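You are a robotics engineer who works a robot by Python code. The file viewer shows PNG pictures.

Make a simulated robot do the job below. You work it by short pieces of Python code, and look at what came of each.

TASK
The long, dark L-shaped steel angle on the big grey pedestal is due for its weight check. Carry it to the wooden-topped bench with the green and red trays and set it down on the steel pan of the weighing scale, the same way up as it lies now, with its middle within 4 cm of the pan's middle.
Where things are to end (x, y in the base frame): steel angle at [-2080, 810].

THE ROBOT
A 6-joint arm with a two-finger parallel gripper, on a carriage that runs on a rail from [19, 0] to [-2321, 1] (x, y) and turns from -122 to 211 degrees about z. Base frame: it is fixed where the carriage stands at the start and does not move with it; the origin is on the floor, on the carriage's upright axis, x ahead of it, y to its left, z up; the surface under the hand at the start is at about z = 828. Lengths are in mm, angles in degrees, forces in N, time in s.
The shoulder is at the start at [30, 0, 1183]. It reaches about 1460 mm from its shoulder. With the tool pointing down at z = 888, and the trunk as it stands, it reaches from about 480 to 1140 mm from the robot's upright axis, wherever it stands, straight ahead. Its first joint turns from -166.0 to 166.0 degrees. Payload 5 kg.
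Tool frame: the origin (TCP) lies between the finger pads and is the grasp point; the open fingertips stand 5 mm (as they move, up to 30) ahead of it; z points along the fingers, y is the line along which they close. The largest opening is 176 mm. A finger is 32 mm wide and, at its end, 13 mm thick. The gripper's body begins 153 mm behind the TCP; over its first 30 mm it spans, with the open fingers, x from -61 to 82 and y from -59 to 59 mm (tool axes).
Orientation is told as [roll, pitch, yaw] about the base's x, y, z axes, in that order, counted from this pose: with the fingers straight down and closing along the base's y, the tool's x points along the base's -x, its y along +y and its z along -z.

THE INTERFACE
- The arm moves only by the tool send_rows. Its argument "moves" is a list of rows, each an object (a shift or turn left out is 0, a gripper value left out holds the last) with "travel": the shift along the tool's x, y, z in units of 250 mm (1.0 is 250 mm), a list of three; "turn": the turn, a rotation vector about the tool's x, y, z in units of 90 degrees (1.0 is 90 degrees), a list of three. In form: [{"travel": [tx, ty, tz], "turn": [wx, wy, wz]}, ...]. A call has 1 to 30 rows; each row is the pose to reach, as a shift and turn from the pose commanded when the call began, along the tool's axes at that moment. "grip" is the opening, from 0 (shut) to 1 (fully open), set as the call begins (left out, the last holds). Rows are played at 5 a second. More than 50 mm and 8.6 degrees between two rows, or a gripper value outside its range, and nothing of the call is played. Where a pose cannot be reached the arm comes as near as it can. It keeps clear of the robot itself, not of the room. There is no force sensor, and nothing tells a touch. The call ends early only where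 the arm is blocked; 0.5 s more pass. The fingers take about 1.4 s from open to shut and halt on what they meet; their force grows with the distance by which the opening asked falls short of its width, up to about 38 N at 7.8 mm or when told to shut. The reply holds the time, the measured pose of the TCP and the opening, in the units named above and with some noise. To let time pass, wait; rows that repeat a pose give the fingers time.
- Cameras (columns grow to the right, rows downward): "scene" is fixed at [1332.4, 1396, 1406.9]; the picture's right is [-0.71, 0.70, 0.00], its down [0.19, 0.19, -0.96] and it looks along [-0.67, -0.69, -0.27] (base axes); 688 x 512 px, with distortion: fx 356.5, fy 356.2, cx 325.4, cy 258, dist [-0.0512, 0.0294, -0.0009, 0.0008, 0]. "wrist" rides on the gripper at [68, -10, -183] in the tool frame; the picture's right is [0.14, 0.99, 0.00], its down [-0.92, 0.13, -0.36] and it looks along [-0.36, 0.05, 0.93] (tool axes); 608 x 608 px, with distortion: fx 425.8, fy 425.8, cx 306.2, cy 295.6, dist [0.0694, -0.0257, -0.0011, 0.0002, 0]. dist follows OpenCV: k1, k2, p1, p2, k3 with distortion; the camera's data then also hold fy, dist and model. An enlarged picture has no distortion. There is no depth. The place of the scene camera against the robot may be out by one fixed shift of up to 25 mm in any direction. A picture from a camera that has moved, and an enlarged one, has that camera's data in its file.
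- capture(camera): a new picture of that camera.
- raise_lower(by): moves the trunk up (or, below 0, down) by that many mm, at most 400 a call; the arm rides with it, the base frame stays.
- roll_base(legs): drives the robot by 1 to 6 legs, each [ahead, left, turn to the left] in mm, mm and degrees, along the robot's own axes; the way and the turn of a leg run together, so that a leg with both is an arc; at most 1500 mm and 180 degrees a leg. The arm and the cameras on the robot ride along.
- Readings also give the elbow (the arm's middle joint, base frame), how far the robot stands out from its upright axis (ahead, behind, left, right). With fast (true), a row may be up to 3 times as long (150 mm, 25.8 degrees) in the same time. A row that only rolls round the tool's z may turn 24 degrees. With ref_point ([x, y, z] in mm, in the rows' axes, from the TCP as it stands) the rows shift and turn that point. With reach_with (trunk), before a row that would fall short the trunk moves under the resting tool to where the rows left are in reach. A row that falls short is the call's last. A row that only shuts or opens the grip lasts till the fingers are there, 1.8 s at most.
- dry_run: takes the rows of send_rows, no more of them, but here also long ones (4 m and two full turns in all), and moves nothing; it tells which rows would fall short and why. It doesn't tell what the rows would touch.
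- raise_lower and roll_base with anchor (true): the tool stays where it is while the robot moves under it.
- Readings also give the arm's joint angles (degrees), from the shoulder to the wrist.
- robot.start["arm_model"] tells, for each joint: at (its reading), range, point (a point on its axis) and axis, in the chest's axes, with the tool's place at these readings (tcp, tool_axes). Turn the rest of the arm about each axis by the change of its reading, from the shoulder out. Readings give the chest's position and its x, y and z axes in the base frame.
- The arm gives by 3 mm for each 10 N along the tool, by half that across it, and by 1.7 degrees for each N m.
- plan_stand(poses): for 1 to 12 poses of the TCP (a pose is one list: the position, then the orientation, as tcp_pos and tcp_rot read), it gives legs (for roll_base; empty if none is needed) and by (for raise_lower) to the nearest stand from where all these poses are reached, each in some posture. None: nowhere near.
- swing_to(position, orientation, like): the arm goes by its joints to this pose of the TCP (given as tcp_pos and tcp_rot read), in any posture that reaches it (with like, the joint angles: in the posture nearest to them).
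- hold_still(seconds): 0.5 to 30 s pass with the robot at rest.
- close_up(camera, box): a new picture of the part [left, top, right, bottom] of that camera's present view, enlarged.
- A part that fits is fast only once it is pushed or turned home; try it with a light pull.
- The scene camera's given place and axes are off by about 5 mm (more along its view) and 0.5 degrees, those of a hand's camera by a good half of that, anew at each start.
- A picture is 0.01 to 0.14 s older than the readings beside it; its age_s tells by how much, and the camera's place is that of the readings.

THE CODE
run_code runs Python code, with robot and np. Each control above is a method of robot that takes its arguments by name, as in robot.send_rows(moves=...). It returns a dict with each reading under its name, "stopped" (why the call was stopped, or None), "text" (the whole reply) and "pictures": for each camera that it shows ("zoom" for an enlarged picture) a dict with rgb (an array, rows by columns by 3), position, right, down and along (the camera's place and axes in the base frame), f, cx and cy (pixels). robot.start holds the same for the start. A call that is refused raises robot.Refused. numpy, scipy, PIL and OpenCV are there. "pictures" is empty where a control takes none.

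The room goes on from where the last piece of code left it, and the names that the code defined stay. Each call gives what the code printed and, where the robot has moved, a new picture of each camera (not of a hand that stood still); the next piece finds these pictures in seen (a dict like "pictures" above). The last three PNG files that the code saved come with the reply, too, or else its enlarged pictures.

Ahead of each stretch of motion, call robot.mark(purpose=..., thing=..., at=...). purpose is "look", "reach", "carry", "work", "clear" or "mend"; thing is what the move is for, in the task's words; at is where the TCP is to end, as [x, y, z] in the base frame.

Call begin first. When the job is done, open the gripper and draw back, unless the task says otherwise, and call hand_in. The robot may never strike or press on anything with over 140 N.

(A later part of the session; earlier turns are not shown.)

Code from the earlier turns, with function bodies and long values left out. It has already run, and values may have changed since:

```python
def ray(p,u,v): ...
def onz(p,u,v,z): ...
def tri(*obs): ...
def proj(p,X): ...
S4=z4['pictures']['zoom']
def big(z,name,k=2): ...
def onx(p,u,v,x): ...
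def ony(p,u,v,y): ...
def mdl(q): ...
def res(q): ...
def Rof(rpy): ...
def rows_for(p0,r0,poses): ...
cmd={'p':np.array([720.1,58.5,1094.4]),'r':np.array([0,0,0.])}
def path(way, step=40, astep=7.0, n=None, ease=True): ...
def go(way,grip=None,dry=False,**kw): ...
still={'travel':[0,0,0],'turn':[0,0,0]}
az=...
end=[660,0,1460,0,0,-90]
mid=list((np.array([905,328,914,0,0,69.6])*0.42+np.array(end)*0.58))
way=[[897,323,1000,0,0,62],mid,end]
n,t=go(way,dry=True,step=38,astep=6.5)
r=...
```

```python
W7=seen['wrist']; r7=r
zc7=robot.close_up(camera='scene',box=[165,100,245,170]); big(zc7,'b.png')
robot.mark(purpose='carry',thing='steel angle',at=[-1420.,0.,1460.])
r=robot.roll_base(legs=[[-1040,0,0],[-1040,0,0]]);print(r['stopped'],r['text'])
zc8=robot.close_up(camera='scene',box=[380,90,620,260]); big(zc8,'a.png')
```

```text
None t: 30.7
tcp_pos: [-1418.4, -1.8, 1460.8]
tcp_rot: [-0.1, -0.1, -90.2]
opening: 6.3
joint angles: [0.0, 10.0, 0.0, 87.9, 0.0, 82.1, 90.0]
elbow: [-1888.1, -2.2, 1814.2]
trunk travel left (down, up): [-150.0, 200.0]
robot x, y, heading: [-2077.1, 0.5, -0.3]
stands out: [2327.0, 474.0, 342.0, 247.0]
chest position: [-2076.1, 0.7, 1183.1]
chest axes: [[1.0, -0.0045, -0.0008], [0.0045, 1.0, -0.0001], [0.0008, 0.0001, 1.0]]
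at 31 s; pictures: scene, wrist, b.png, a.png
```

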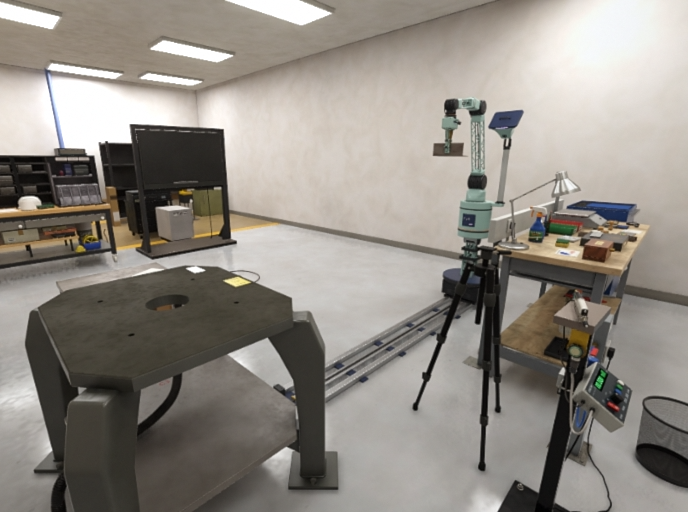

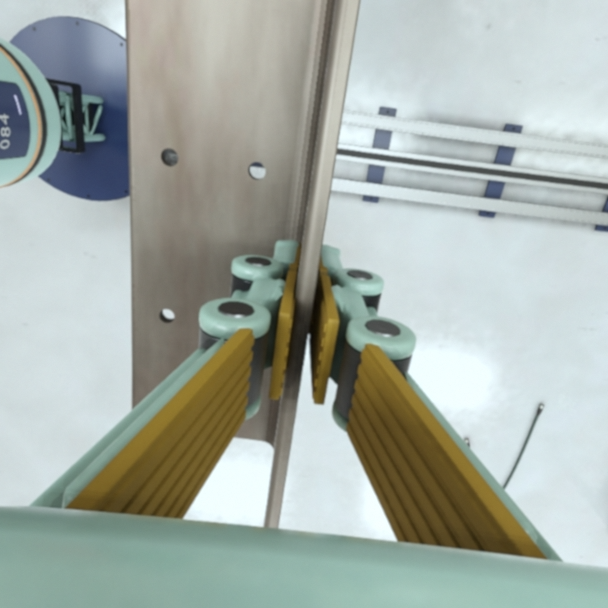

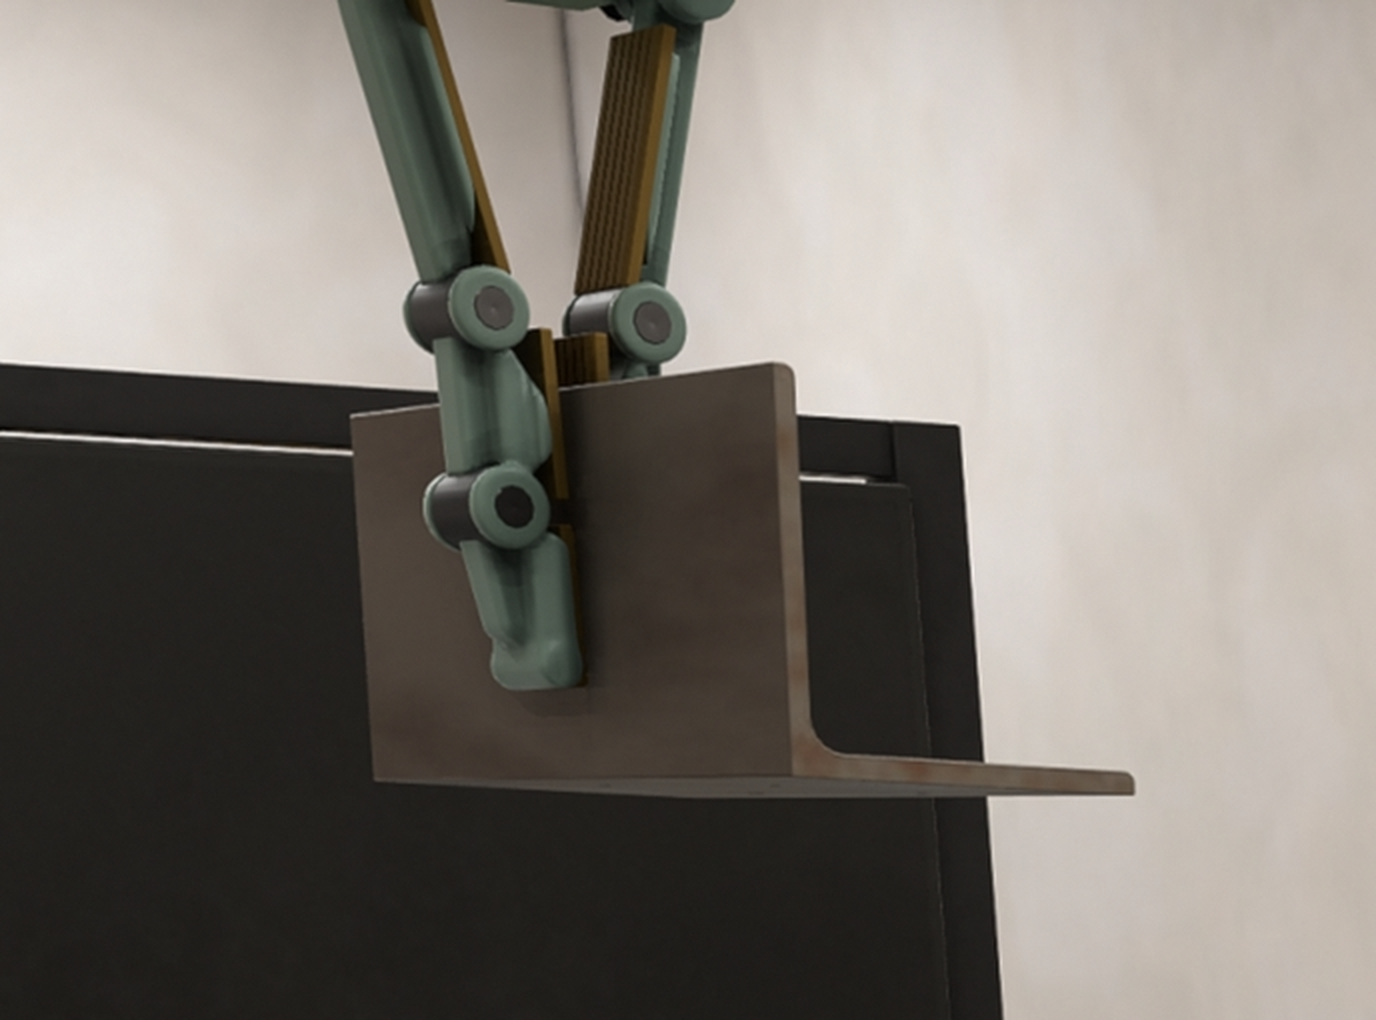

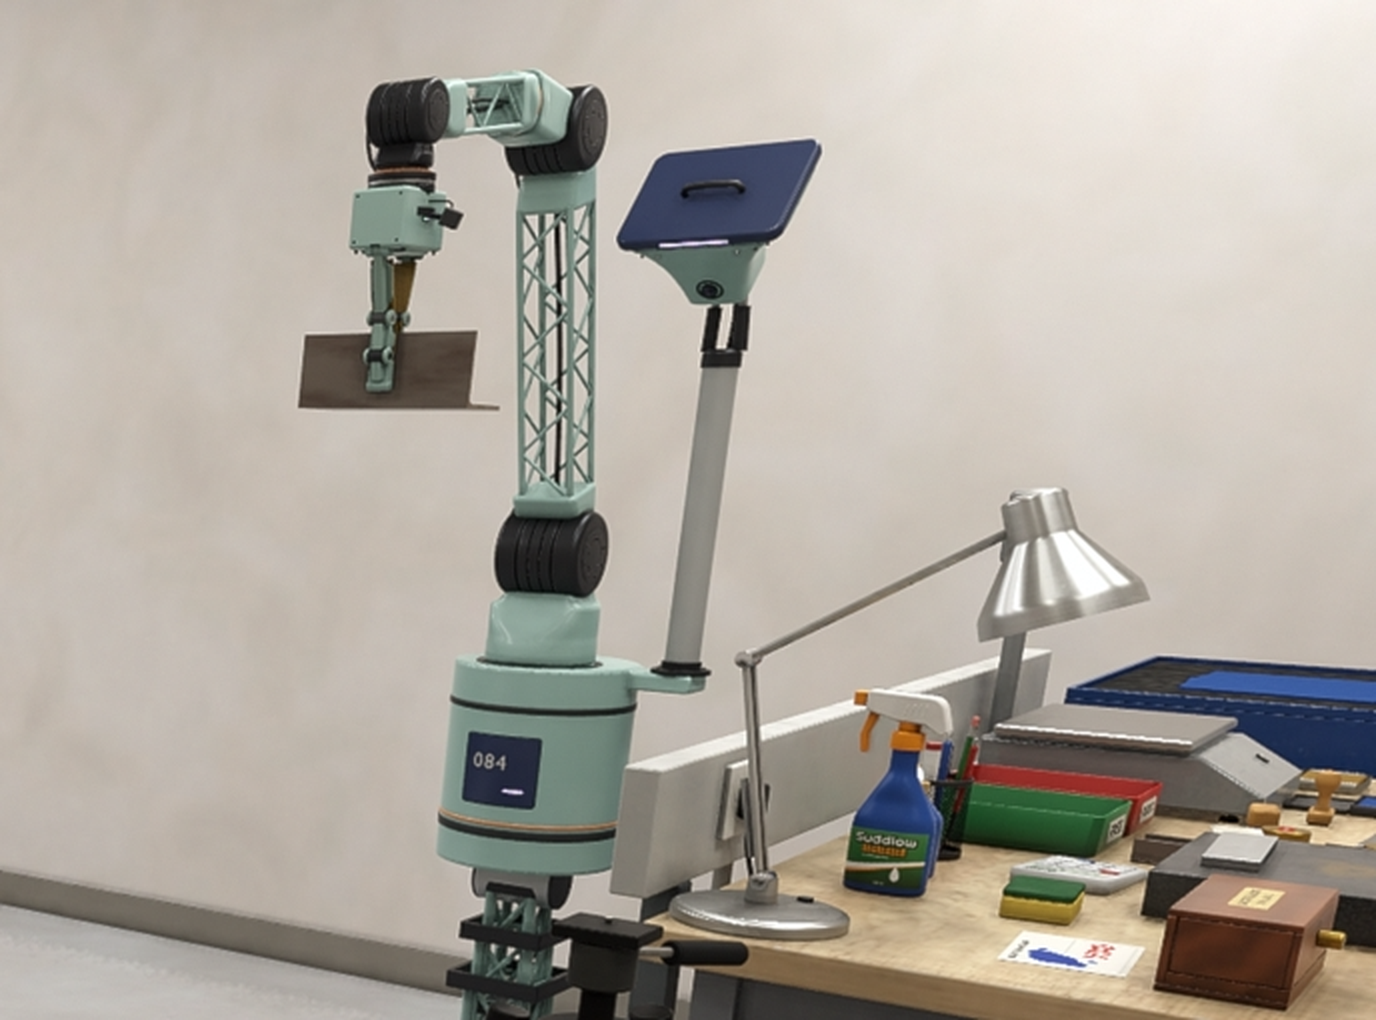

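```python
S10=zc8['pictures']['zoom']; r8=r
print('angle underside seen at',onx(S10,385/2,407/2,-1415),' display top',onx(S10,1015/2,490/2,-2000))
robot.mark(purpose='carry',thing='steel angle',at=[-2077.,660.,1460.])
r=robot.roll_base(legs=[[0,0,90.3]]);print(r['stopped'],r['text'])
zc9=robot.close_up(camera='scene',box=[510,110,640,250]); big(zc9,'a.png')
```

```text
angle underside seen at [-1415.     -9.9  1419.4]  display top [-2000.    641.2  1307.6]
None t: 35.4
tcp_pos: [-2082.0, 661.1, 1462.0]
tcp_rot: [0.4, 0.1, 0.1]
opening: 6.3
joint angles: [0.0, 9.8, 0.0, 88.1, 0.1, 81.7, 90.1]
elbow: [-2078.2, 186.9, 1815.2]
trunk travel left (down, up): [-150.0, 200.0]
robot x, y, heading: [-2080.9, 3.6, 90.2]
stands out: [718.0, 247.0, 475.0, 2327.0]
chest position: [-2077.8, 2.2, 1182.8]
chest axes: [[-0.0055, 1.0, -0.0007], [-1.0, -0.0055, -0.0001], [-0.0001, 0.0007, 1.0]]
at 35 s; pictures: scene, wrist, a.png
```

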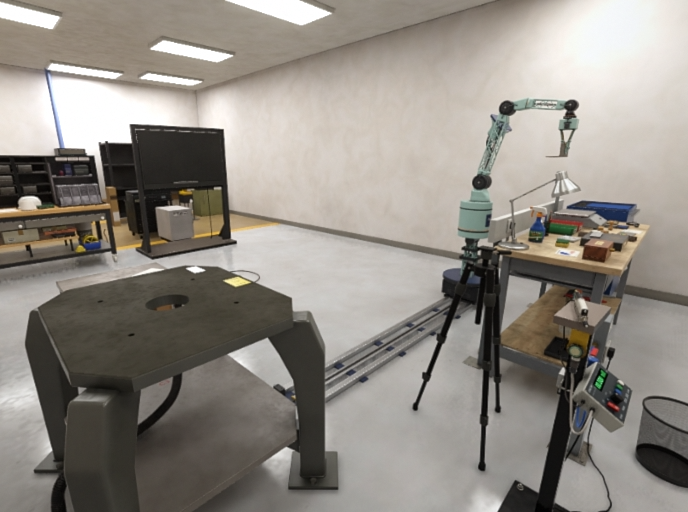

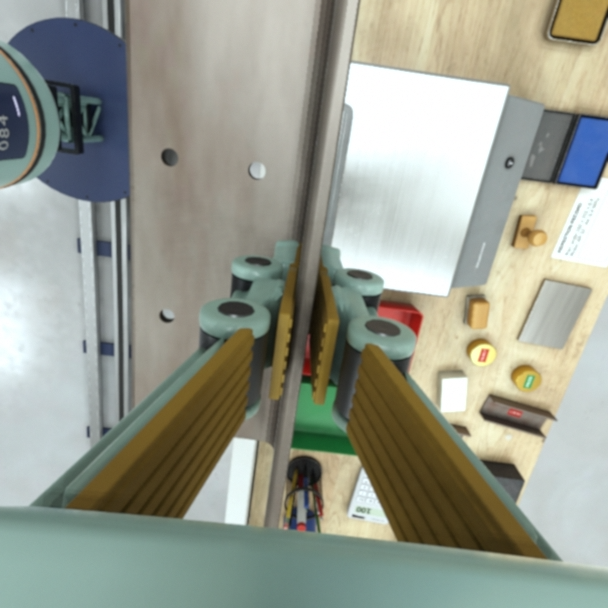

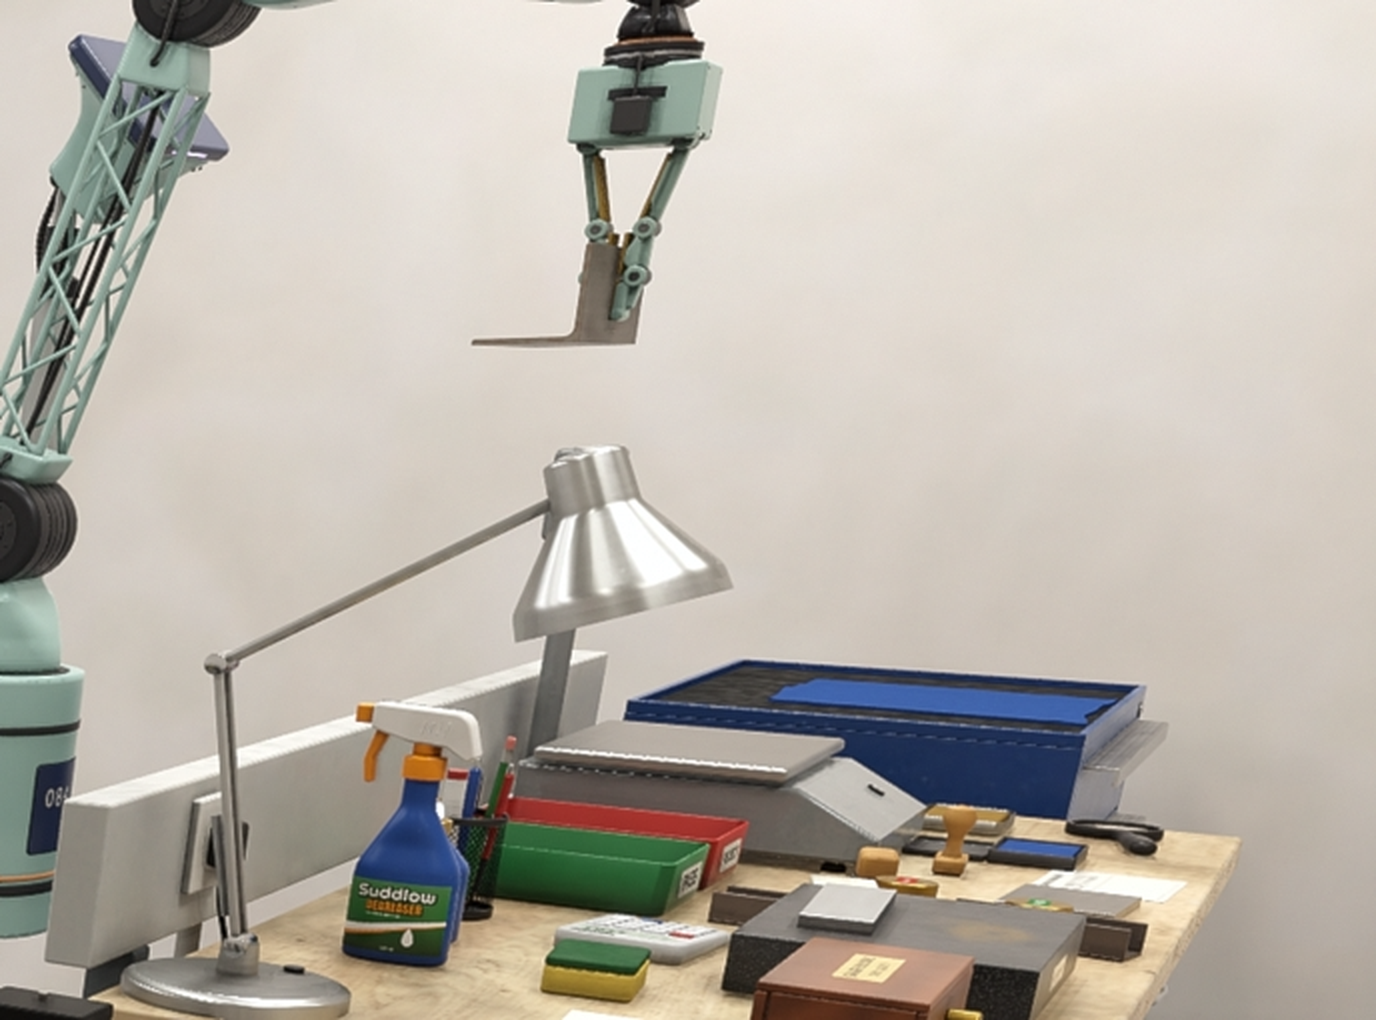

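```python
W8=seen['wrist']; r9=r
zw=robot.close_up(camera='wrist',box=[310,50,570,310]); big(zw,'a.png'); ZW=zw['pictures']['zoom']
zs=robot.close_up(camera='scene',box=[550,196,604,236]); big(zs,'b.png'); ZS=zs['pictures']['zoom']
zt=robot.close_up(camera='scene',box=[535,125,589,165]); big(zt,'c.png'); ZT=zt['pictures']['zoom']
for a,b in [((509,86),(439,142)),((447,295),(372,178))]:
    print(tri((W8,*a),(S4,*b)))
```

```text
(array([-2236.4,   913.5,   991.6]), [2.9, 2.9])
(array([-1930.6,   912.7,   990.3]), [2.8, 2.8])
at 35 s; pictures: a.png, b.png, c.png
```

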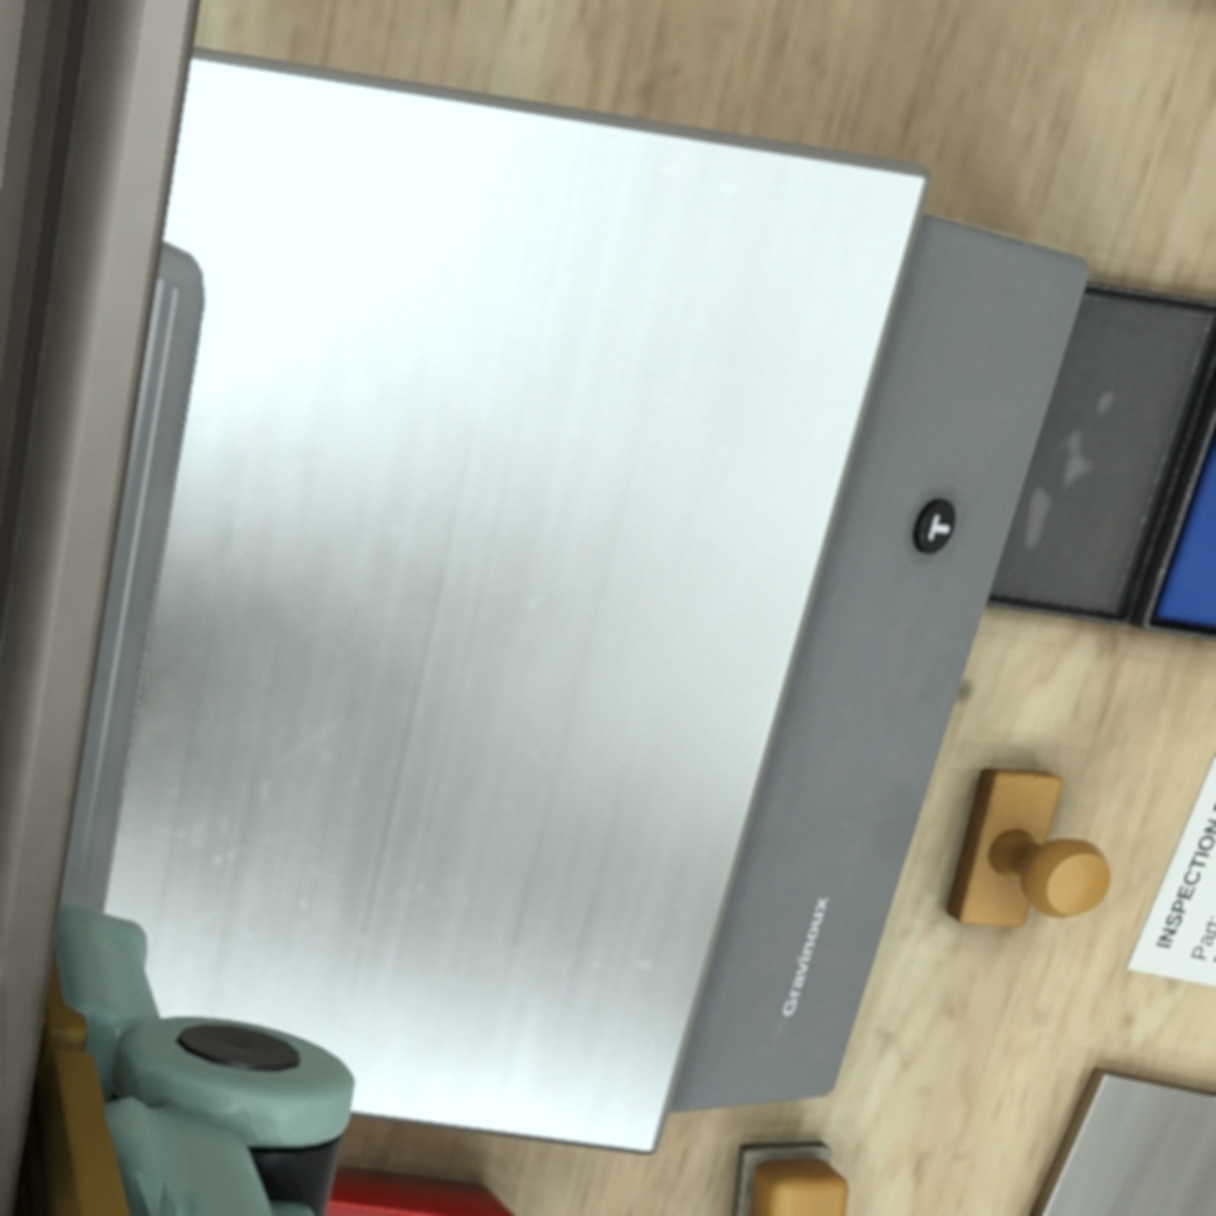

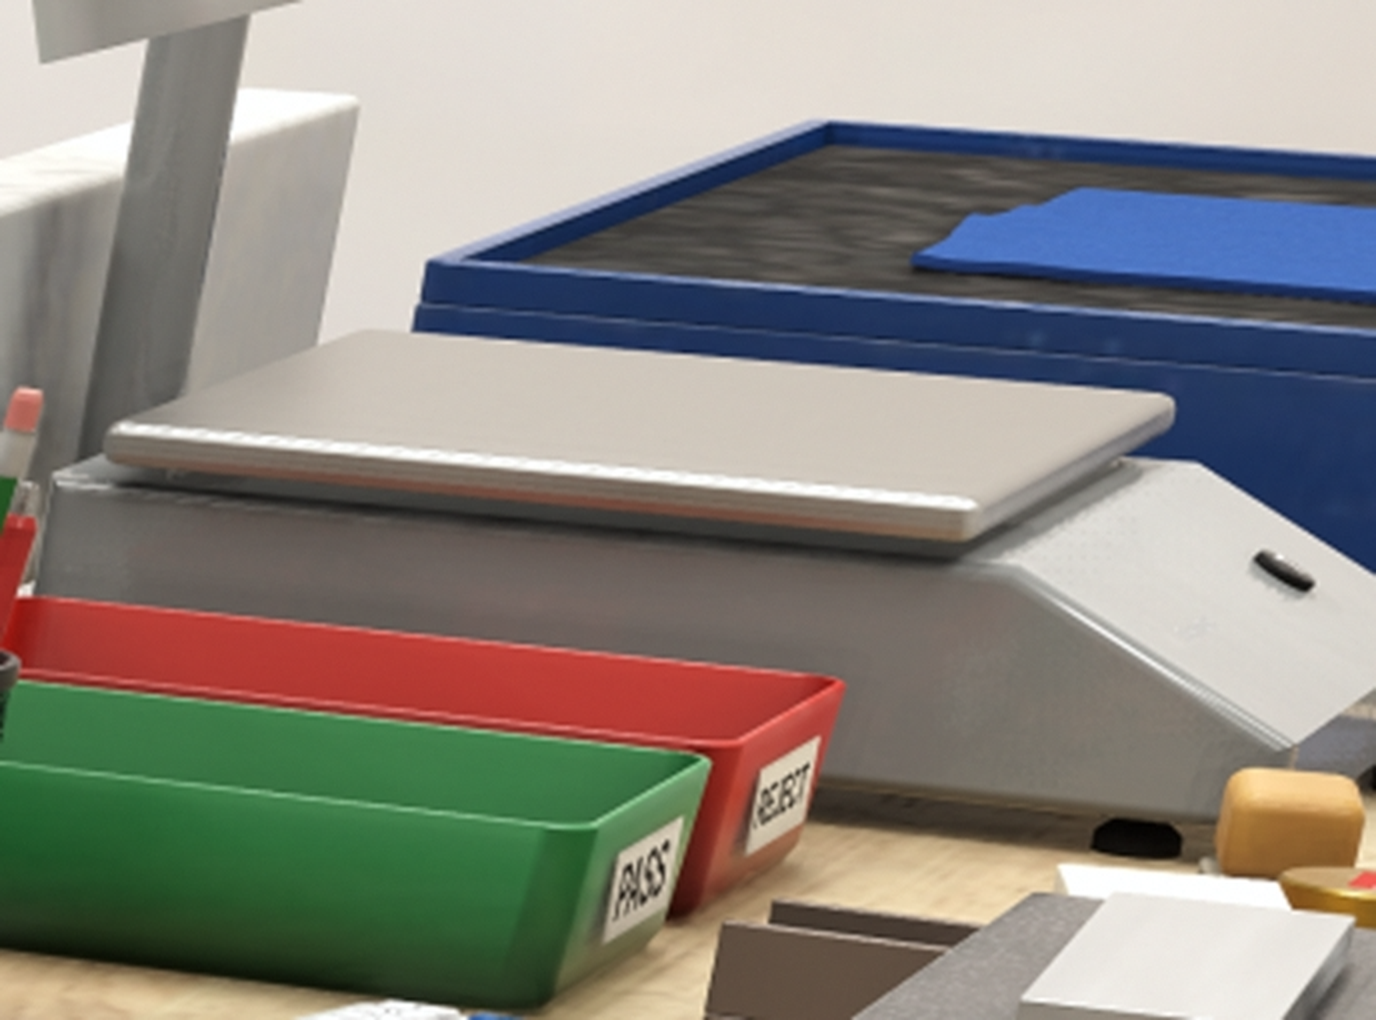

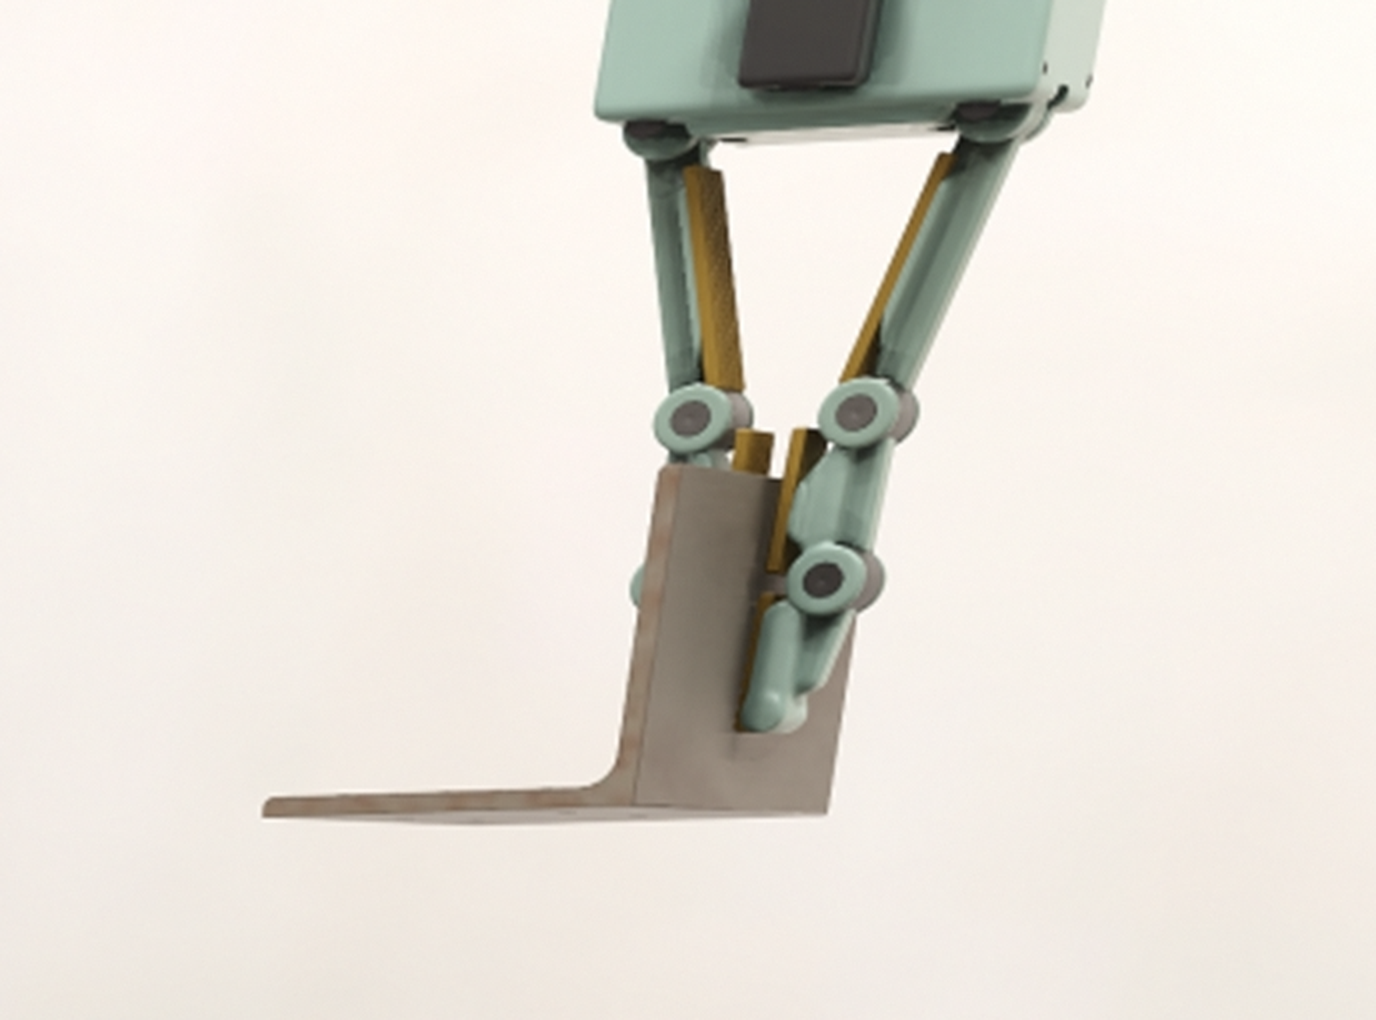

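```python
heelN=onx(ZT,635/2,804/2,-1956);heelF=onx(ZT,827/2,813/2,-2208);tipN=onx(ZT,262/2,818/2,-1956);topN=onx(ZT,682/2,464/2,-1956)
print('heelN',heelN,'heelF',heelF,'tipN',tipN,'topN',topN)
print('tilt',np.degrees(np.arctan2(heelN[2]-tipN[2],heelN[1]-tipN[1])),np.degrees(np.arctan2(heelN[2]-heelF[2],252)))
true_heel=np.array([-1956,661.1+3+2,1462-52.])
off=true_heel-heelN;print('off',off)
ZS2=dict(ZS);ZS2['position']=ZS['position']+off
c1=tri((ZW,928/2,177/2),(ZS2,1172/2,393/2));c2=tri((ZW,655/2,1152/2),(ZS2,978/2,497/2));print(c1,c2)
zp=(c1[0][2]+c2[0][2])/2
c3=onx(ZS2,112/2,420/2,c2[0][0]);c4=onx(ZS2,362/2,329/2,c1[0][0]);print(c3,c4)
print('pan mid',(c1[0]+c2[0]+c3+c4)/4)
print('display edge',onz(ZW,204/2,300/2,1298),onz(ZW,105/2,910/2,1298),onz(ZW,165/2,242/2,1298))
print('pan side edges',onz(ZW,195/2,57/2,zp),onz(ZW,352/2,1112/2,zp))
```

```text
heelN [-1956.    650.5  1420.4] heelF [-2208.    648.5  1418.4] tipN [-1956.    548.6  1416.5] topN [-1956.    647.1  1521. ]
tilt 2.215475779372333 0.45694827376563174
off [  0.   15.6 -10.4]
(array([-2238.3,   924. ,   981.3]), [2.0, 2.0]) (array([-1925.7,   924.4,   981.8]), [2.7, 2.7])
[-1925.7   699.4   981.9] [-2238.3   699.9   980.7]
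pan mid [-2082.    811.9   981.4]
display edge [-2162.4   683.6  1298. ] [-2063.1   684.   1298. ] [-2169.7   676.1  1298. ]
pan side edges [-2238.5   701.5   981.5] [-1925.5   813.2   981.5]
at 35 s; pictures: none, as the robot has not moved
```

```python
cmd['p']=np.array([-2082,661.,1460.5]);cmd['r']=np.array([0,0,0.2])
way=[[-2081,800,1435,0,0,0],[-2081,853,1340,0,0,0],[-2081,853,1049,0,0,0]]
n,t=go(way,dry=True,step=32);print(n,t)
if 'every row' in t and n<=30:
    robot.mark(purpose='carry',thing='steel angle',at=[-2081.,853.,1033.])
    r=go(way,step=32,grip=0.0)
    zs2=robot.close_up(camera='scene',box=[556,190,610,230]); big(zs2,'a.png'); ZS3=zs2['pictures']['zoom']
    zs3=robot.close_up(camera='scene',box=[500,110,640,250]); big(zs3,'b.png')
```

```text
20 every row is in reach
20 rows; stopped None
t: 40.6
tcp_pos: [-2080.9, 854.2, 1048.4]
tcp_rot: [0.4, 0.4, 0.1]
opening: 6.3
joint angles: [0.2, 38.5, 0.0, 93.4, 0.3, 47.6, 89.7]
elbow: [-2077.5, 469.3, 1663.9]
joints allow a turn about the tool's z of: [80.0, -260.0]
trunk travel left (down, up): [-150.0, 200.0]
robot x, y, heading: [-2080.8, 3.6, 90.2]
stands out: [912.0, 247.0, 475.0, 2327.0]
chest position: [-2077.7, 2.5, 1182.8]
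chest axes: [[-0.0055, 1.0, -0.0009], [-1.0, -0.0055, 0.0], [0.0, 0.0009, 1.0]]
at 41 s; pictures: scene, wrist, a.png, b.png
```

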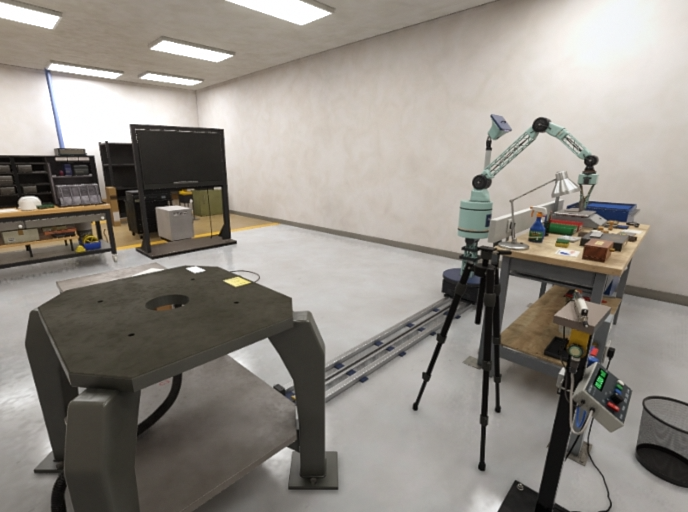

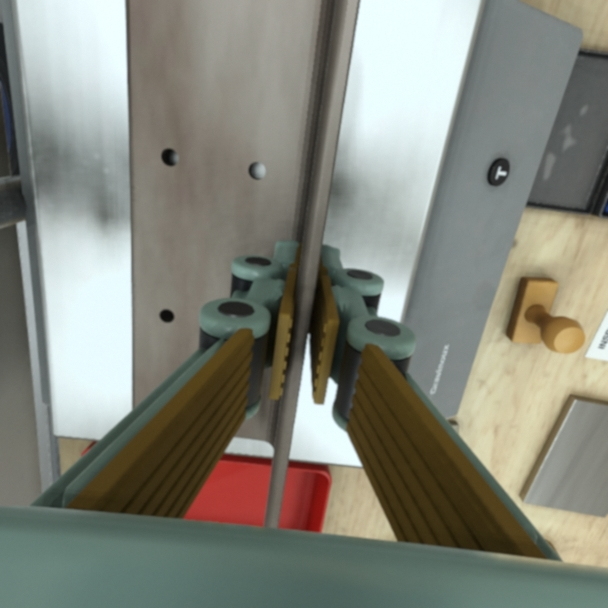

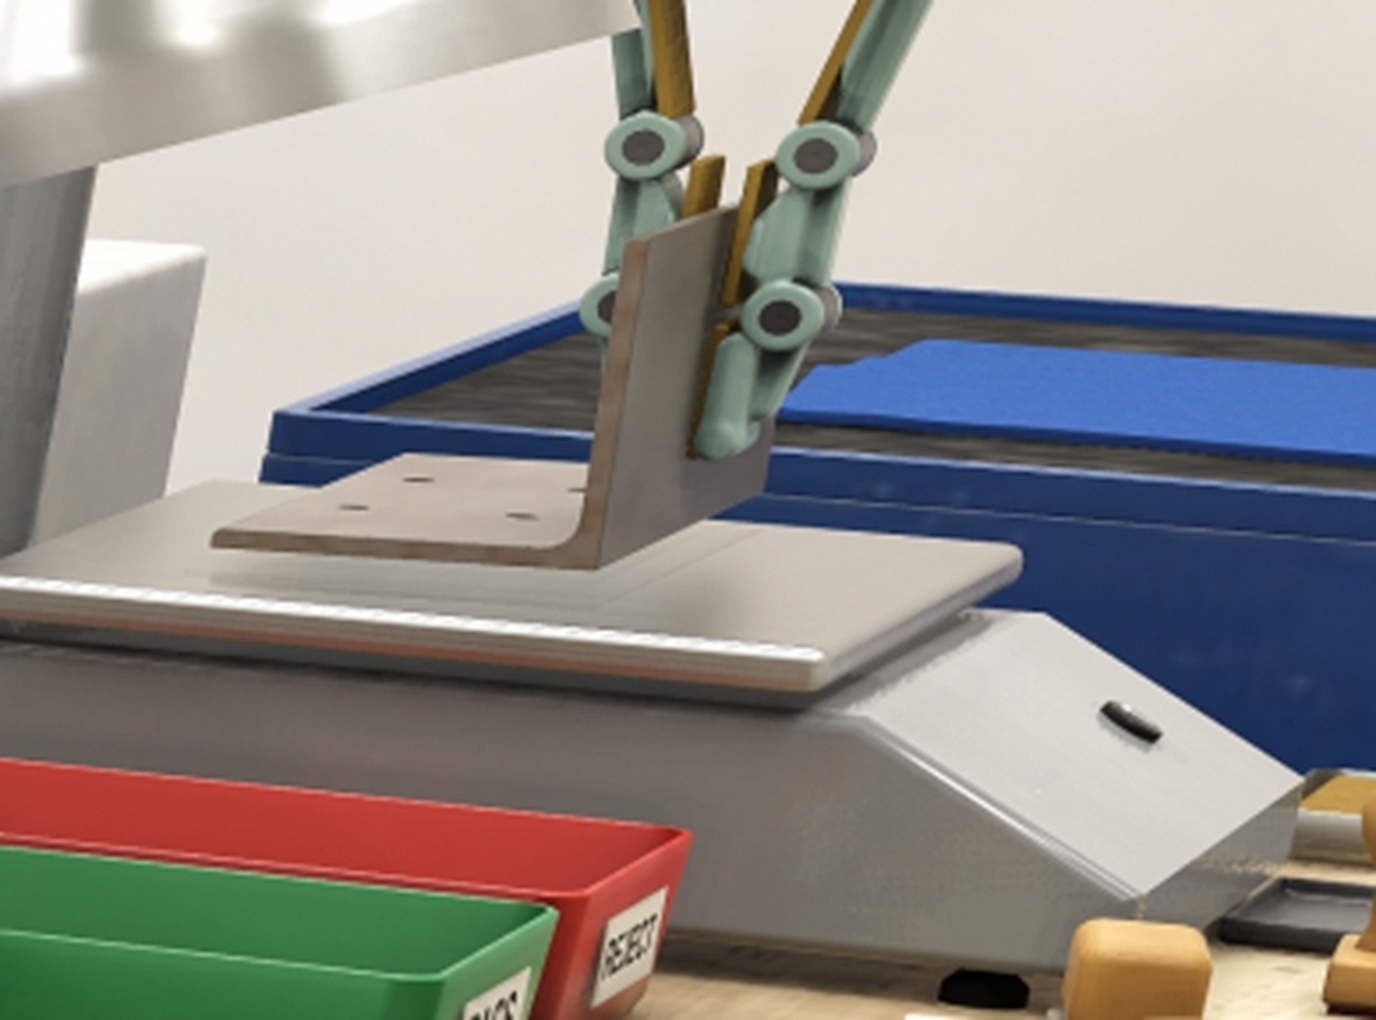

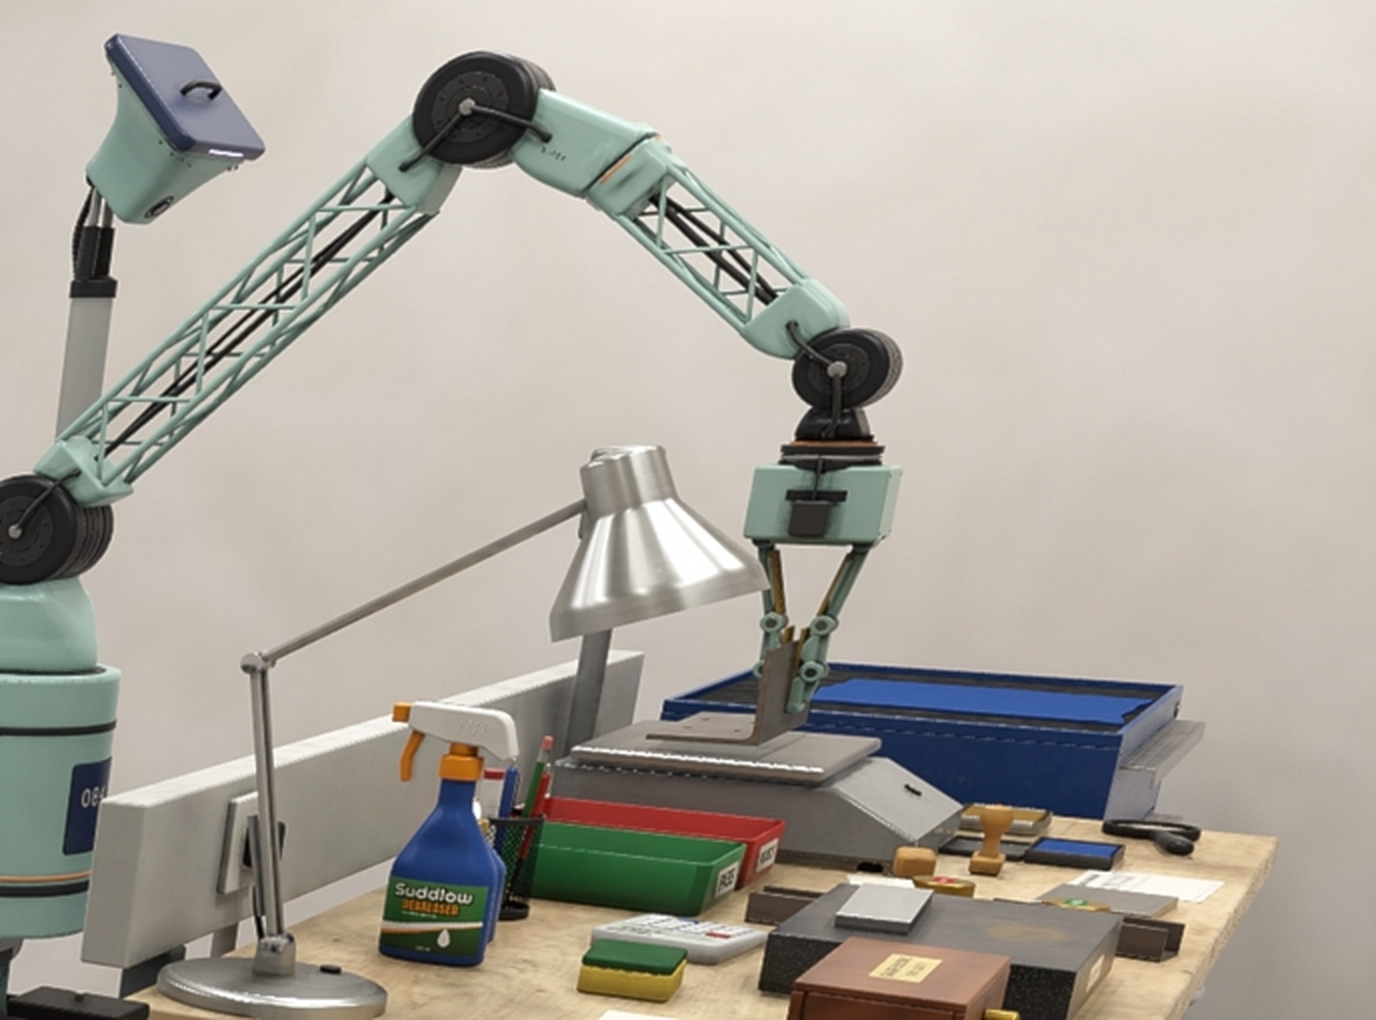

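```python
W9=seen['wrist']
Z=dict(ZS3);Z['position']=ZS3['position']+off
print('heel',onx(Z,598/2,570/2,-1955),'tip',onx(Z,211/2,547/2,-1955),'heelF',onx(Z,765/2,494/2,-2207))
print('pan corner',onx(Z,826/2,650/2,-1925.7),onx(Z,1020/2,545/2,-2238.3))
print('T button',tri((ZW,937/2,527/2),(W9,501,173)),'stamp',tri((ZW,1070/2,880/2),(W9,568,336)))
for z in (975,981.5,988):
    print(z,'edge far',onz(W9,482,2,z),onz(W9,403,318,z),'edge near',onz(W9,54,435,z),onz(W9,17,2,z),'side',onz(W9,360,466,z), '| hi',onz(ZW,928/2,177/2,z),onz(ZW,655/2,1152/2,z))
```

```text
heel [-1955.    861.9   996.2] tip [-1955.    760.2   992.7] heelF [-2207.    860.7   994.8]
pan corner [-1925.7   927.2   981.9] [-2238.3   926.1   981.7]
T button (array([-2143. ,   893.6,  1117.4]), [1.4, 1.4]) stamp (array([-2034.7,  1050.7,   953. ]), [0.2, 0.2])
975 edge far [-2215.7   923.9   975. ] [-2041.2   924.6   975. ] edge near [-1917.1   695.4   975. ] [-2181.7   696.    975. ] side [-1916.8   919.    975. ] | hi [-2238.8   924.5   975. ] [-1923.2   924.3   975. ]
981.5 edge far [-2214.    921.9   981.5] [-2043.9   922.6   981.5] edge near [-1922.9   699.1   981.5] [-2180.8   699.7   981.5] side [-1922.6   917.1   981.5] | hi [-2237.9   921.8   981.5] [-1925.4   921.6   981.5]
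988 edge far [-2212.2   919.9   988. ] [-2046.5   920.5   988. ] edge near [-1928.7   702.8   988. ] [-2179.9   703.4   988. ] side [-1928.4   915.2   988. ] | hi [-2237.    919.1   988. ] [-1927.6   919.    988. ]
at 41 s; pictures: none, as the robot has not moved
```

```python
robot.mark(purpose='carry',thing='steel angle',at=[-2081.,853.,1033.])
r=go([[-2081,853,1033,0,0,0]],step=4.5,grip=0.0)
zs2=robot.close_up(camera='scene',box=[556,190,610,230]); big(zs2,'a.png'); ZS4=zs2['pictures']['zoom']
```

```text
6 rows; stopped None
t: 41.9
tcp_pos: [-2081.7, 855.2, 1036.0]
tcp_rot: [-0.7, 0.3, 0.1]
opening: 6.3
joint angles: [0.2, 39.8, 0.0, 92.6, 0.3, 48.5, 89.8]
elbow: [-2080.6, 480.3, 1652.3]
joints allow a turn about the tool's z of: [80.0, -260.0]
trunk travel left (down, up): [-150.0, 200.0]
robot x, y, heading: [-2080.9, 3.6, 90.2]
stands out: [917.0, 247.0, 475.0, 2327.0]
chest position: [-2077.7, 2.3, 1182.9]
chest axes: [[-0.0055, 1.0, -0.0007], [-1.0, -0.0055, 0.0], [0.0, 0.0007, 1.0]]
at 42 s; pictures: scene, wrist, a.png
```

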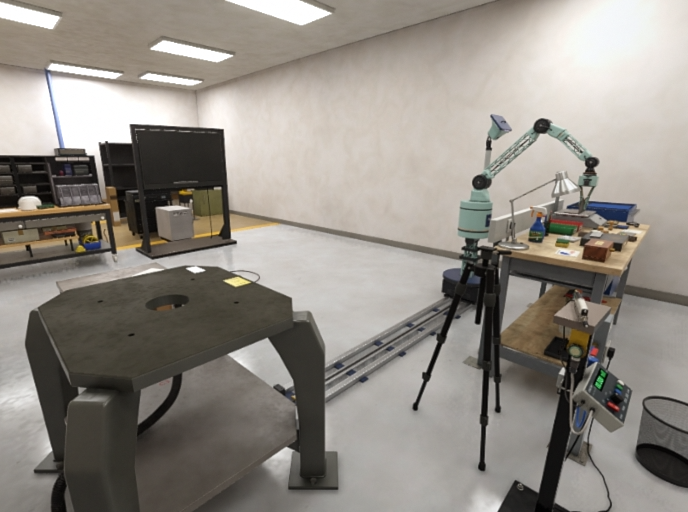

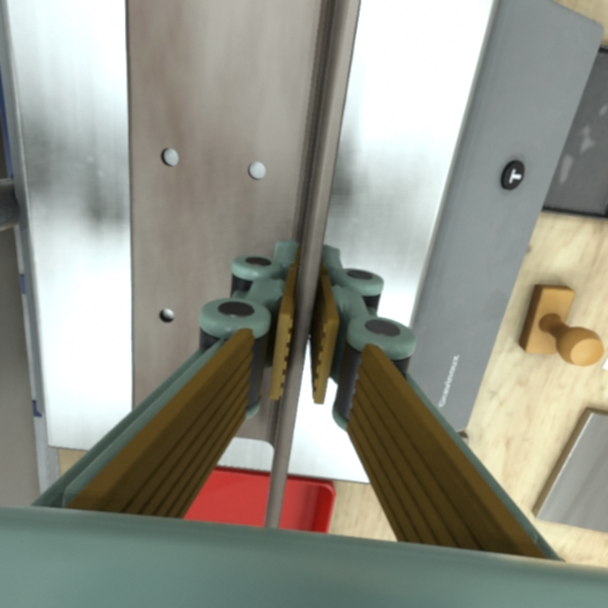

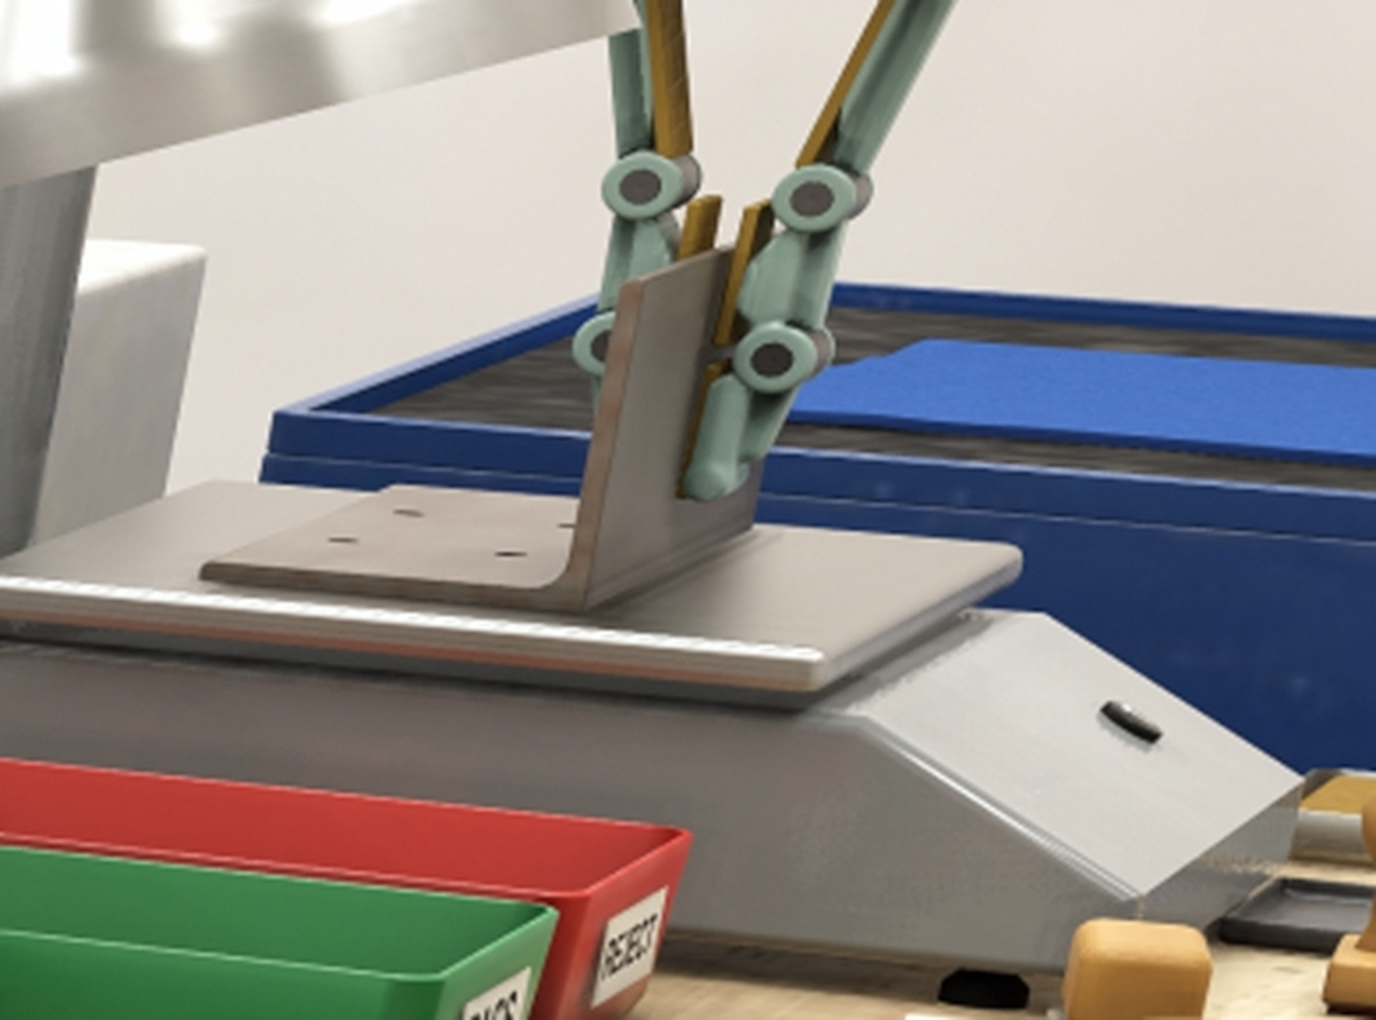

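```python
Z=dict(ZS4);Z['position']=ZS4['position']+off
h=onx(Z,583/2,611/2,-1955);print('heel',h,'tip',onx(Z,200/2,579/2,-1955))
if h[2]<985.5:
    robot.mark(purpose='clear',thing='steel angle',at=[-2081.,853.,1230.])
    r=robot.send_rows(moves=[still],grip=0.4);print(r['text'])
    if r['opening']>50:
        r=go([[-2081,853,1230,0,0,0]],step=40)
        zs2=robot.close_up(camera='scene',box=[550,186,610,232]); big(zs2,'a.png'); ZS5=zs2['pictures']['zoom']
```

```text
heel [-1955.    860.2   983.3] tip [-1955.    758.8   982.4]
t: 43.5
tcp_pos: [-2079.7, 855.3, 1033.9]
tcp_rot: [0.5, 0.1, 0.1]
opening: 69.7
joint angles: [0.2, 39.4, 0.0, 93.8, 0.2, 46.3, 89.9]
elbow: [-2079.1, 477.4, 1654.2]
joints allow a turn about the tool's z of: [80.0, -260.0]
trunk travel left (down, up): [-150.0, 200.0]
robot x, y, heading: [-2080.8, 3.6, 90.2]
stands out: [918.0, 247.0, 475.0, 2327.0]
chest position: [-2076.1, 1.6, 1183.1]
chest axes: [[-0.0055, 1.0, -0.0001], [-1.0, -0.0055, 0.0], [0.0, 0.0001, 1.0]]
7 rows; stopped None
t: 45.3
tcp_pos: [-2080.7, 853.1, 1231.0]
tcp_rot: [0.6, 0.0, 0.1]
opening: 69.7
joint angles: [0.2, 30.8, 0.0, 83.6, 0.1, 64.9, 90.0]
elbow: [-2076.9, 402.9, 1716.5]
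joints allow a turn about the tool's z of: [80.0, -260.0]
trunk travel left (down, up): [-150.0, 200.0]
robot x, y, heading: [-2080.8, 3.6, 90.2]
stands out: [916.0, 247.0, 475.0, 2327.0]
chest position: [-2076.1, 1.6, 1183.1]
chest axes: [[-0.0055, 1.0, -0.0001], [-1.0, -0.0055, 0.0001], [0.0001, 0.0001, 1.0]]
at 45 s; pictures: scene, wrist, a.png
```

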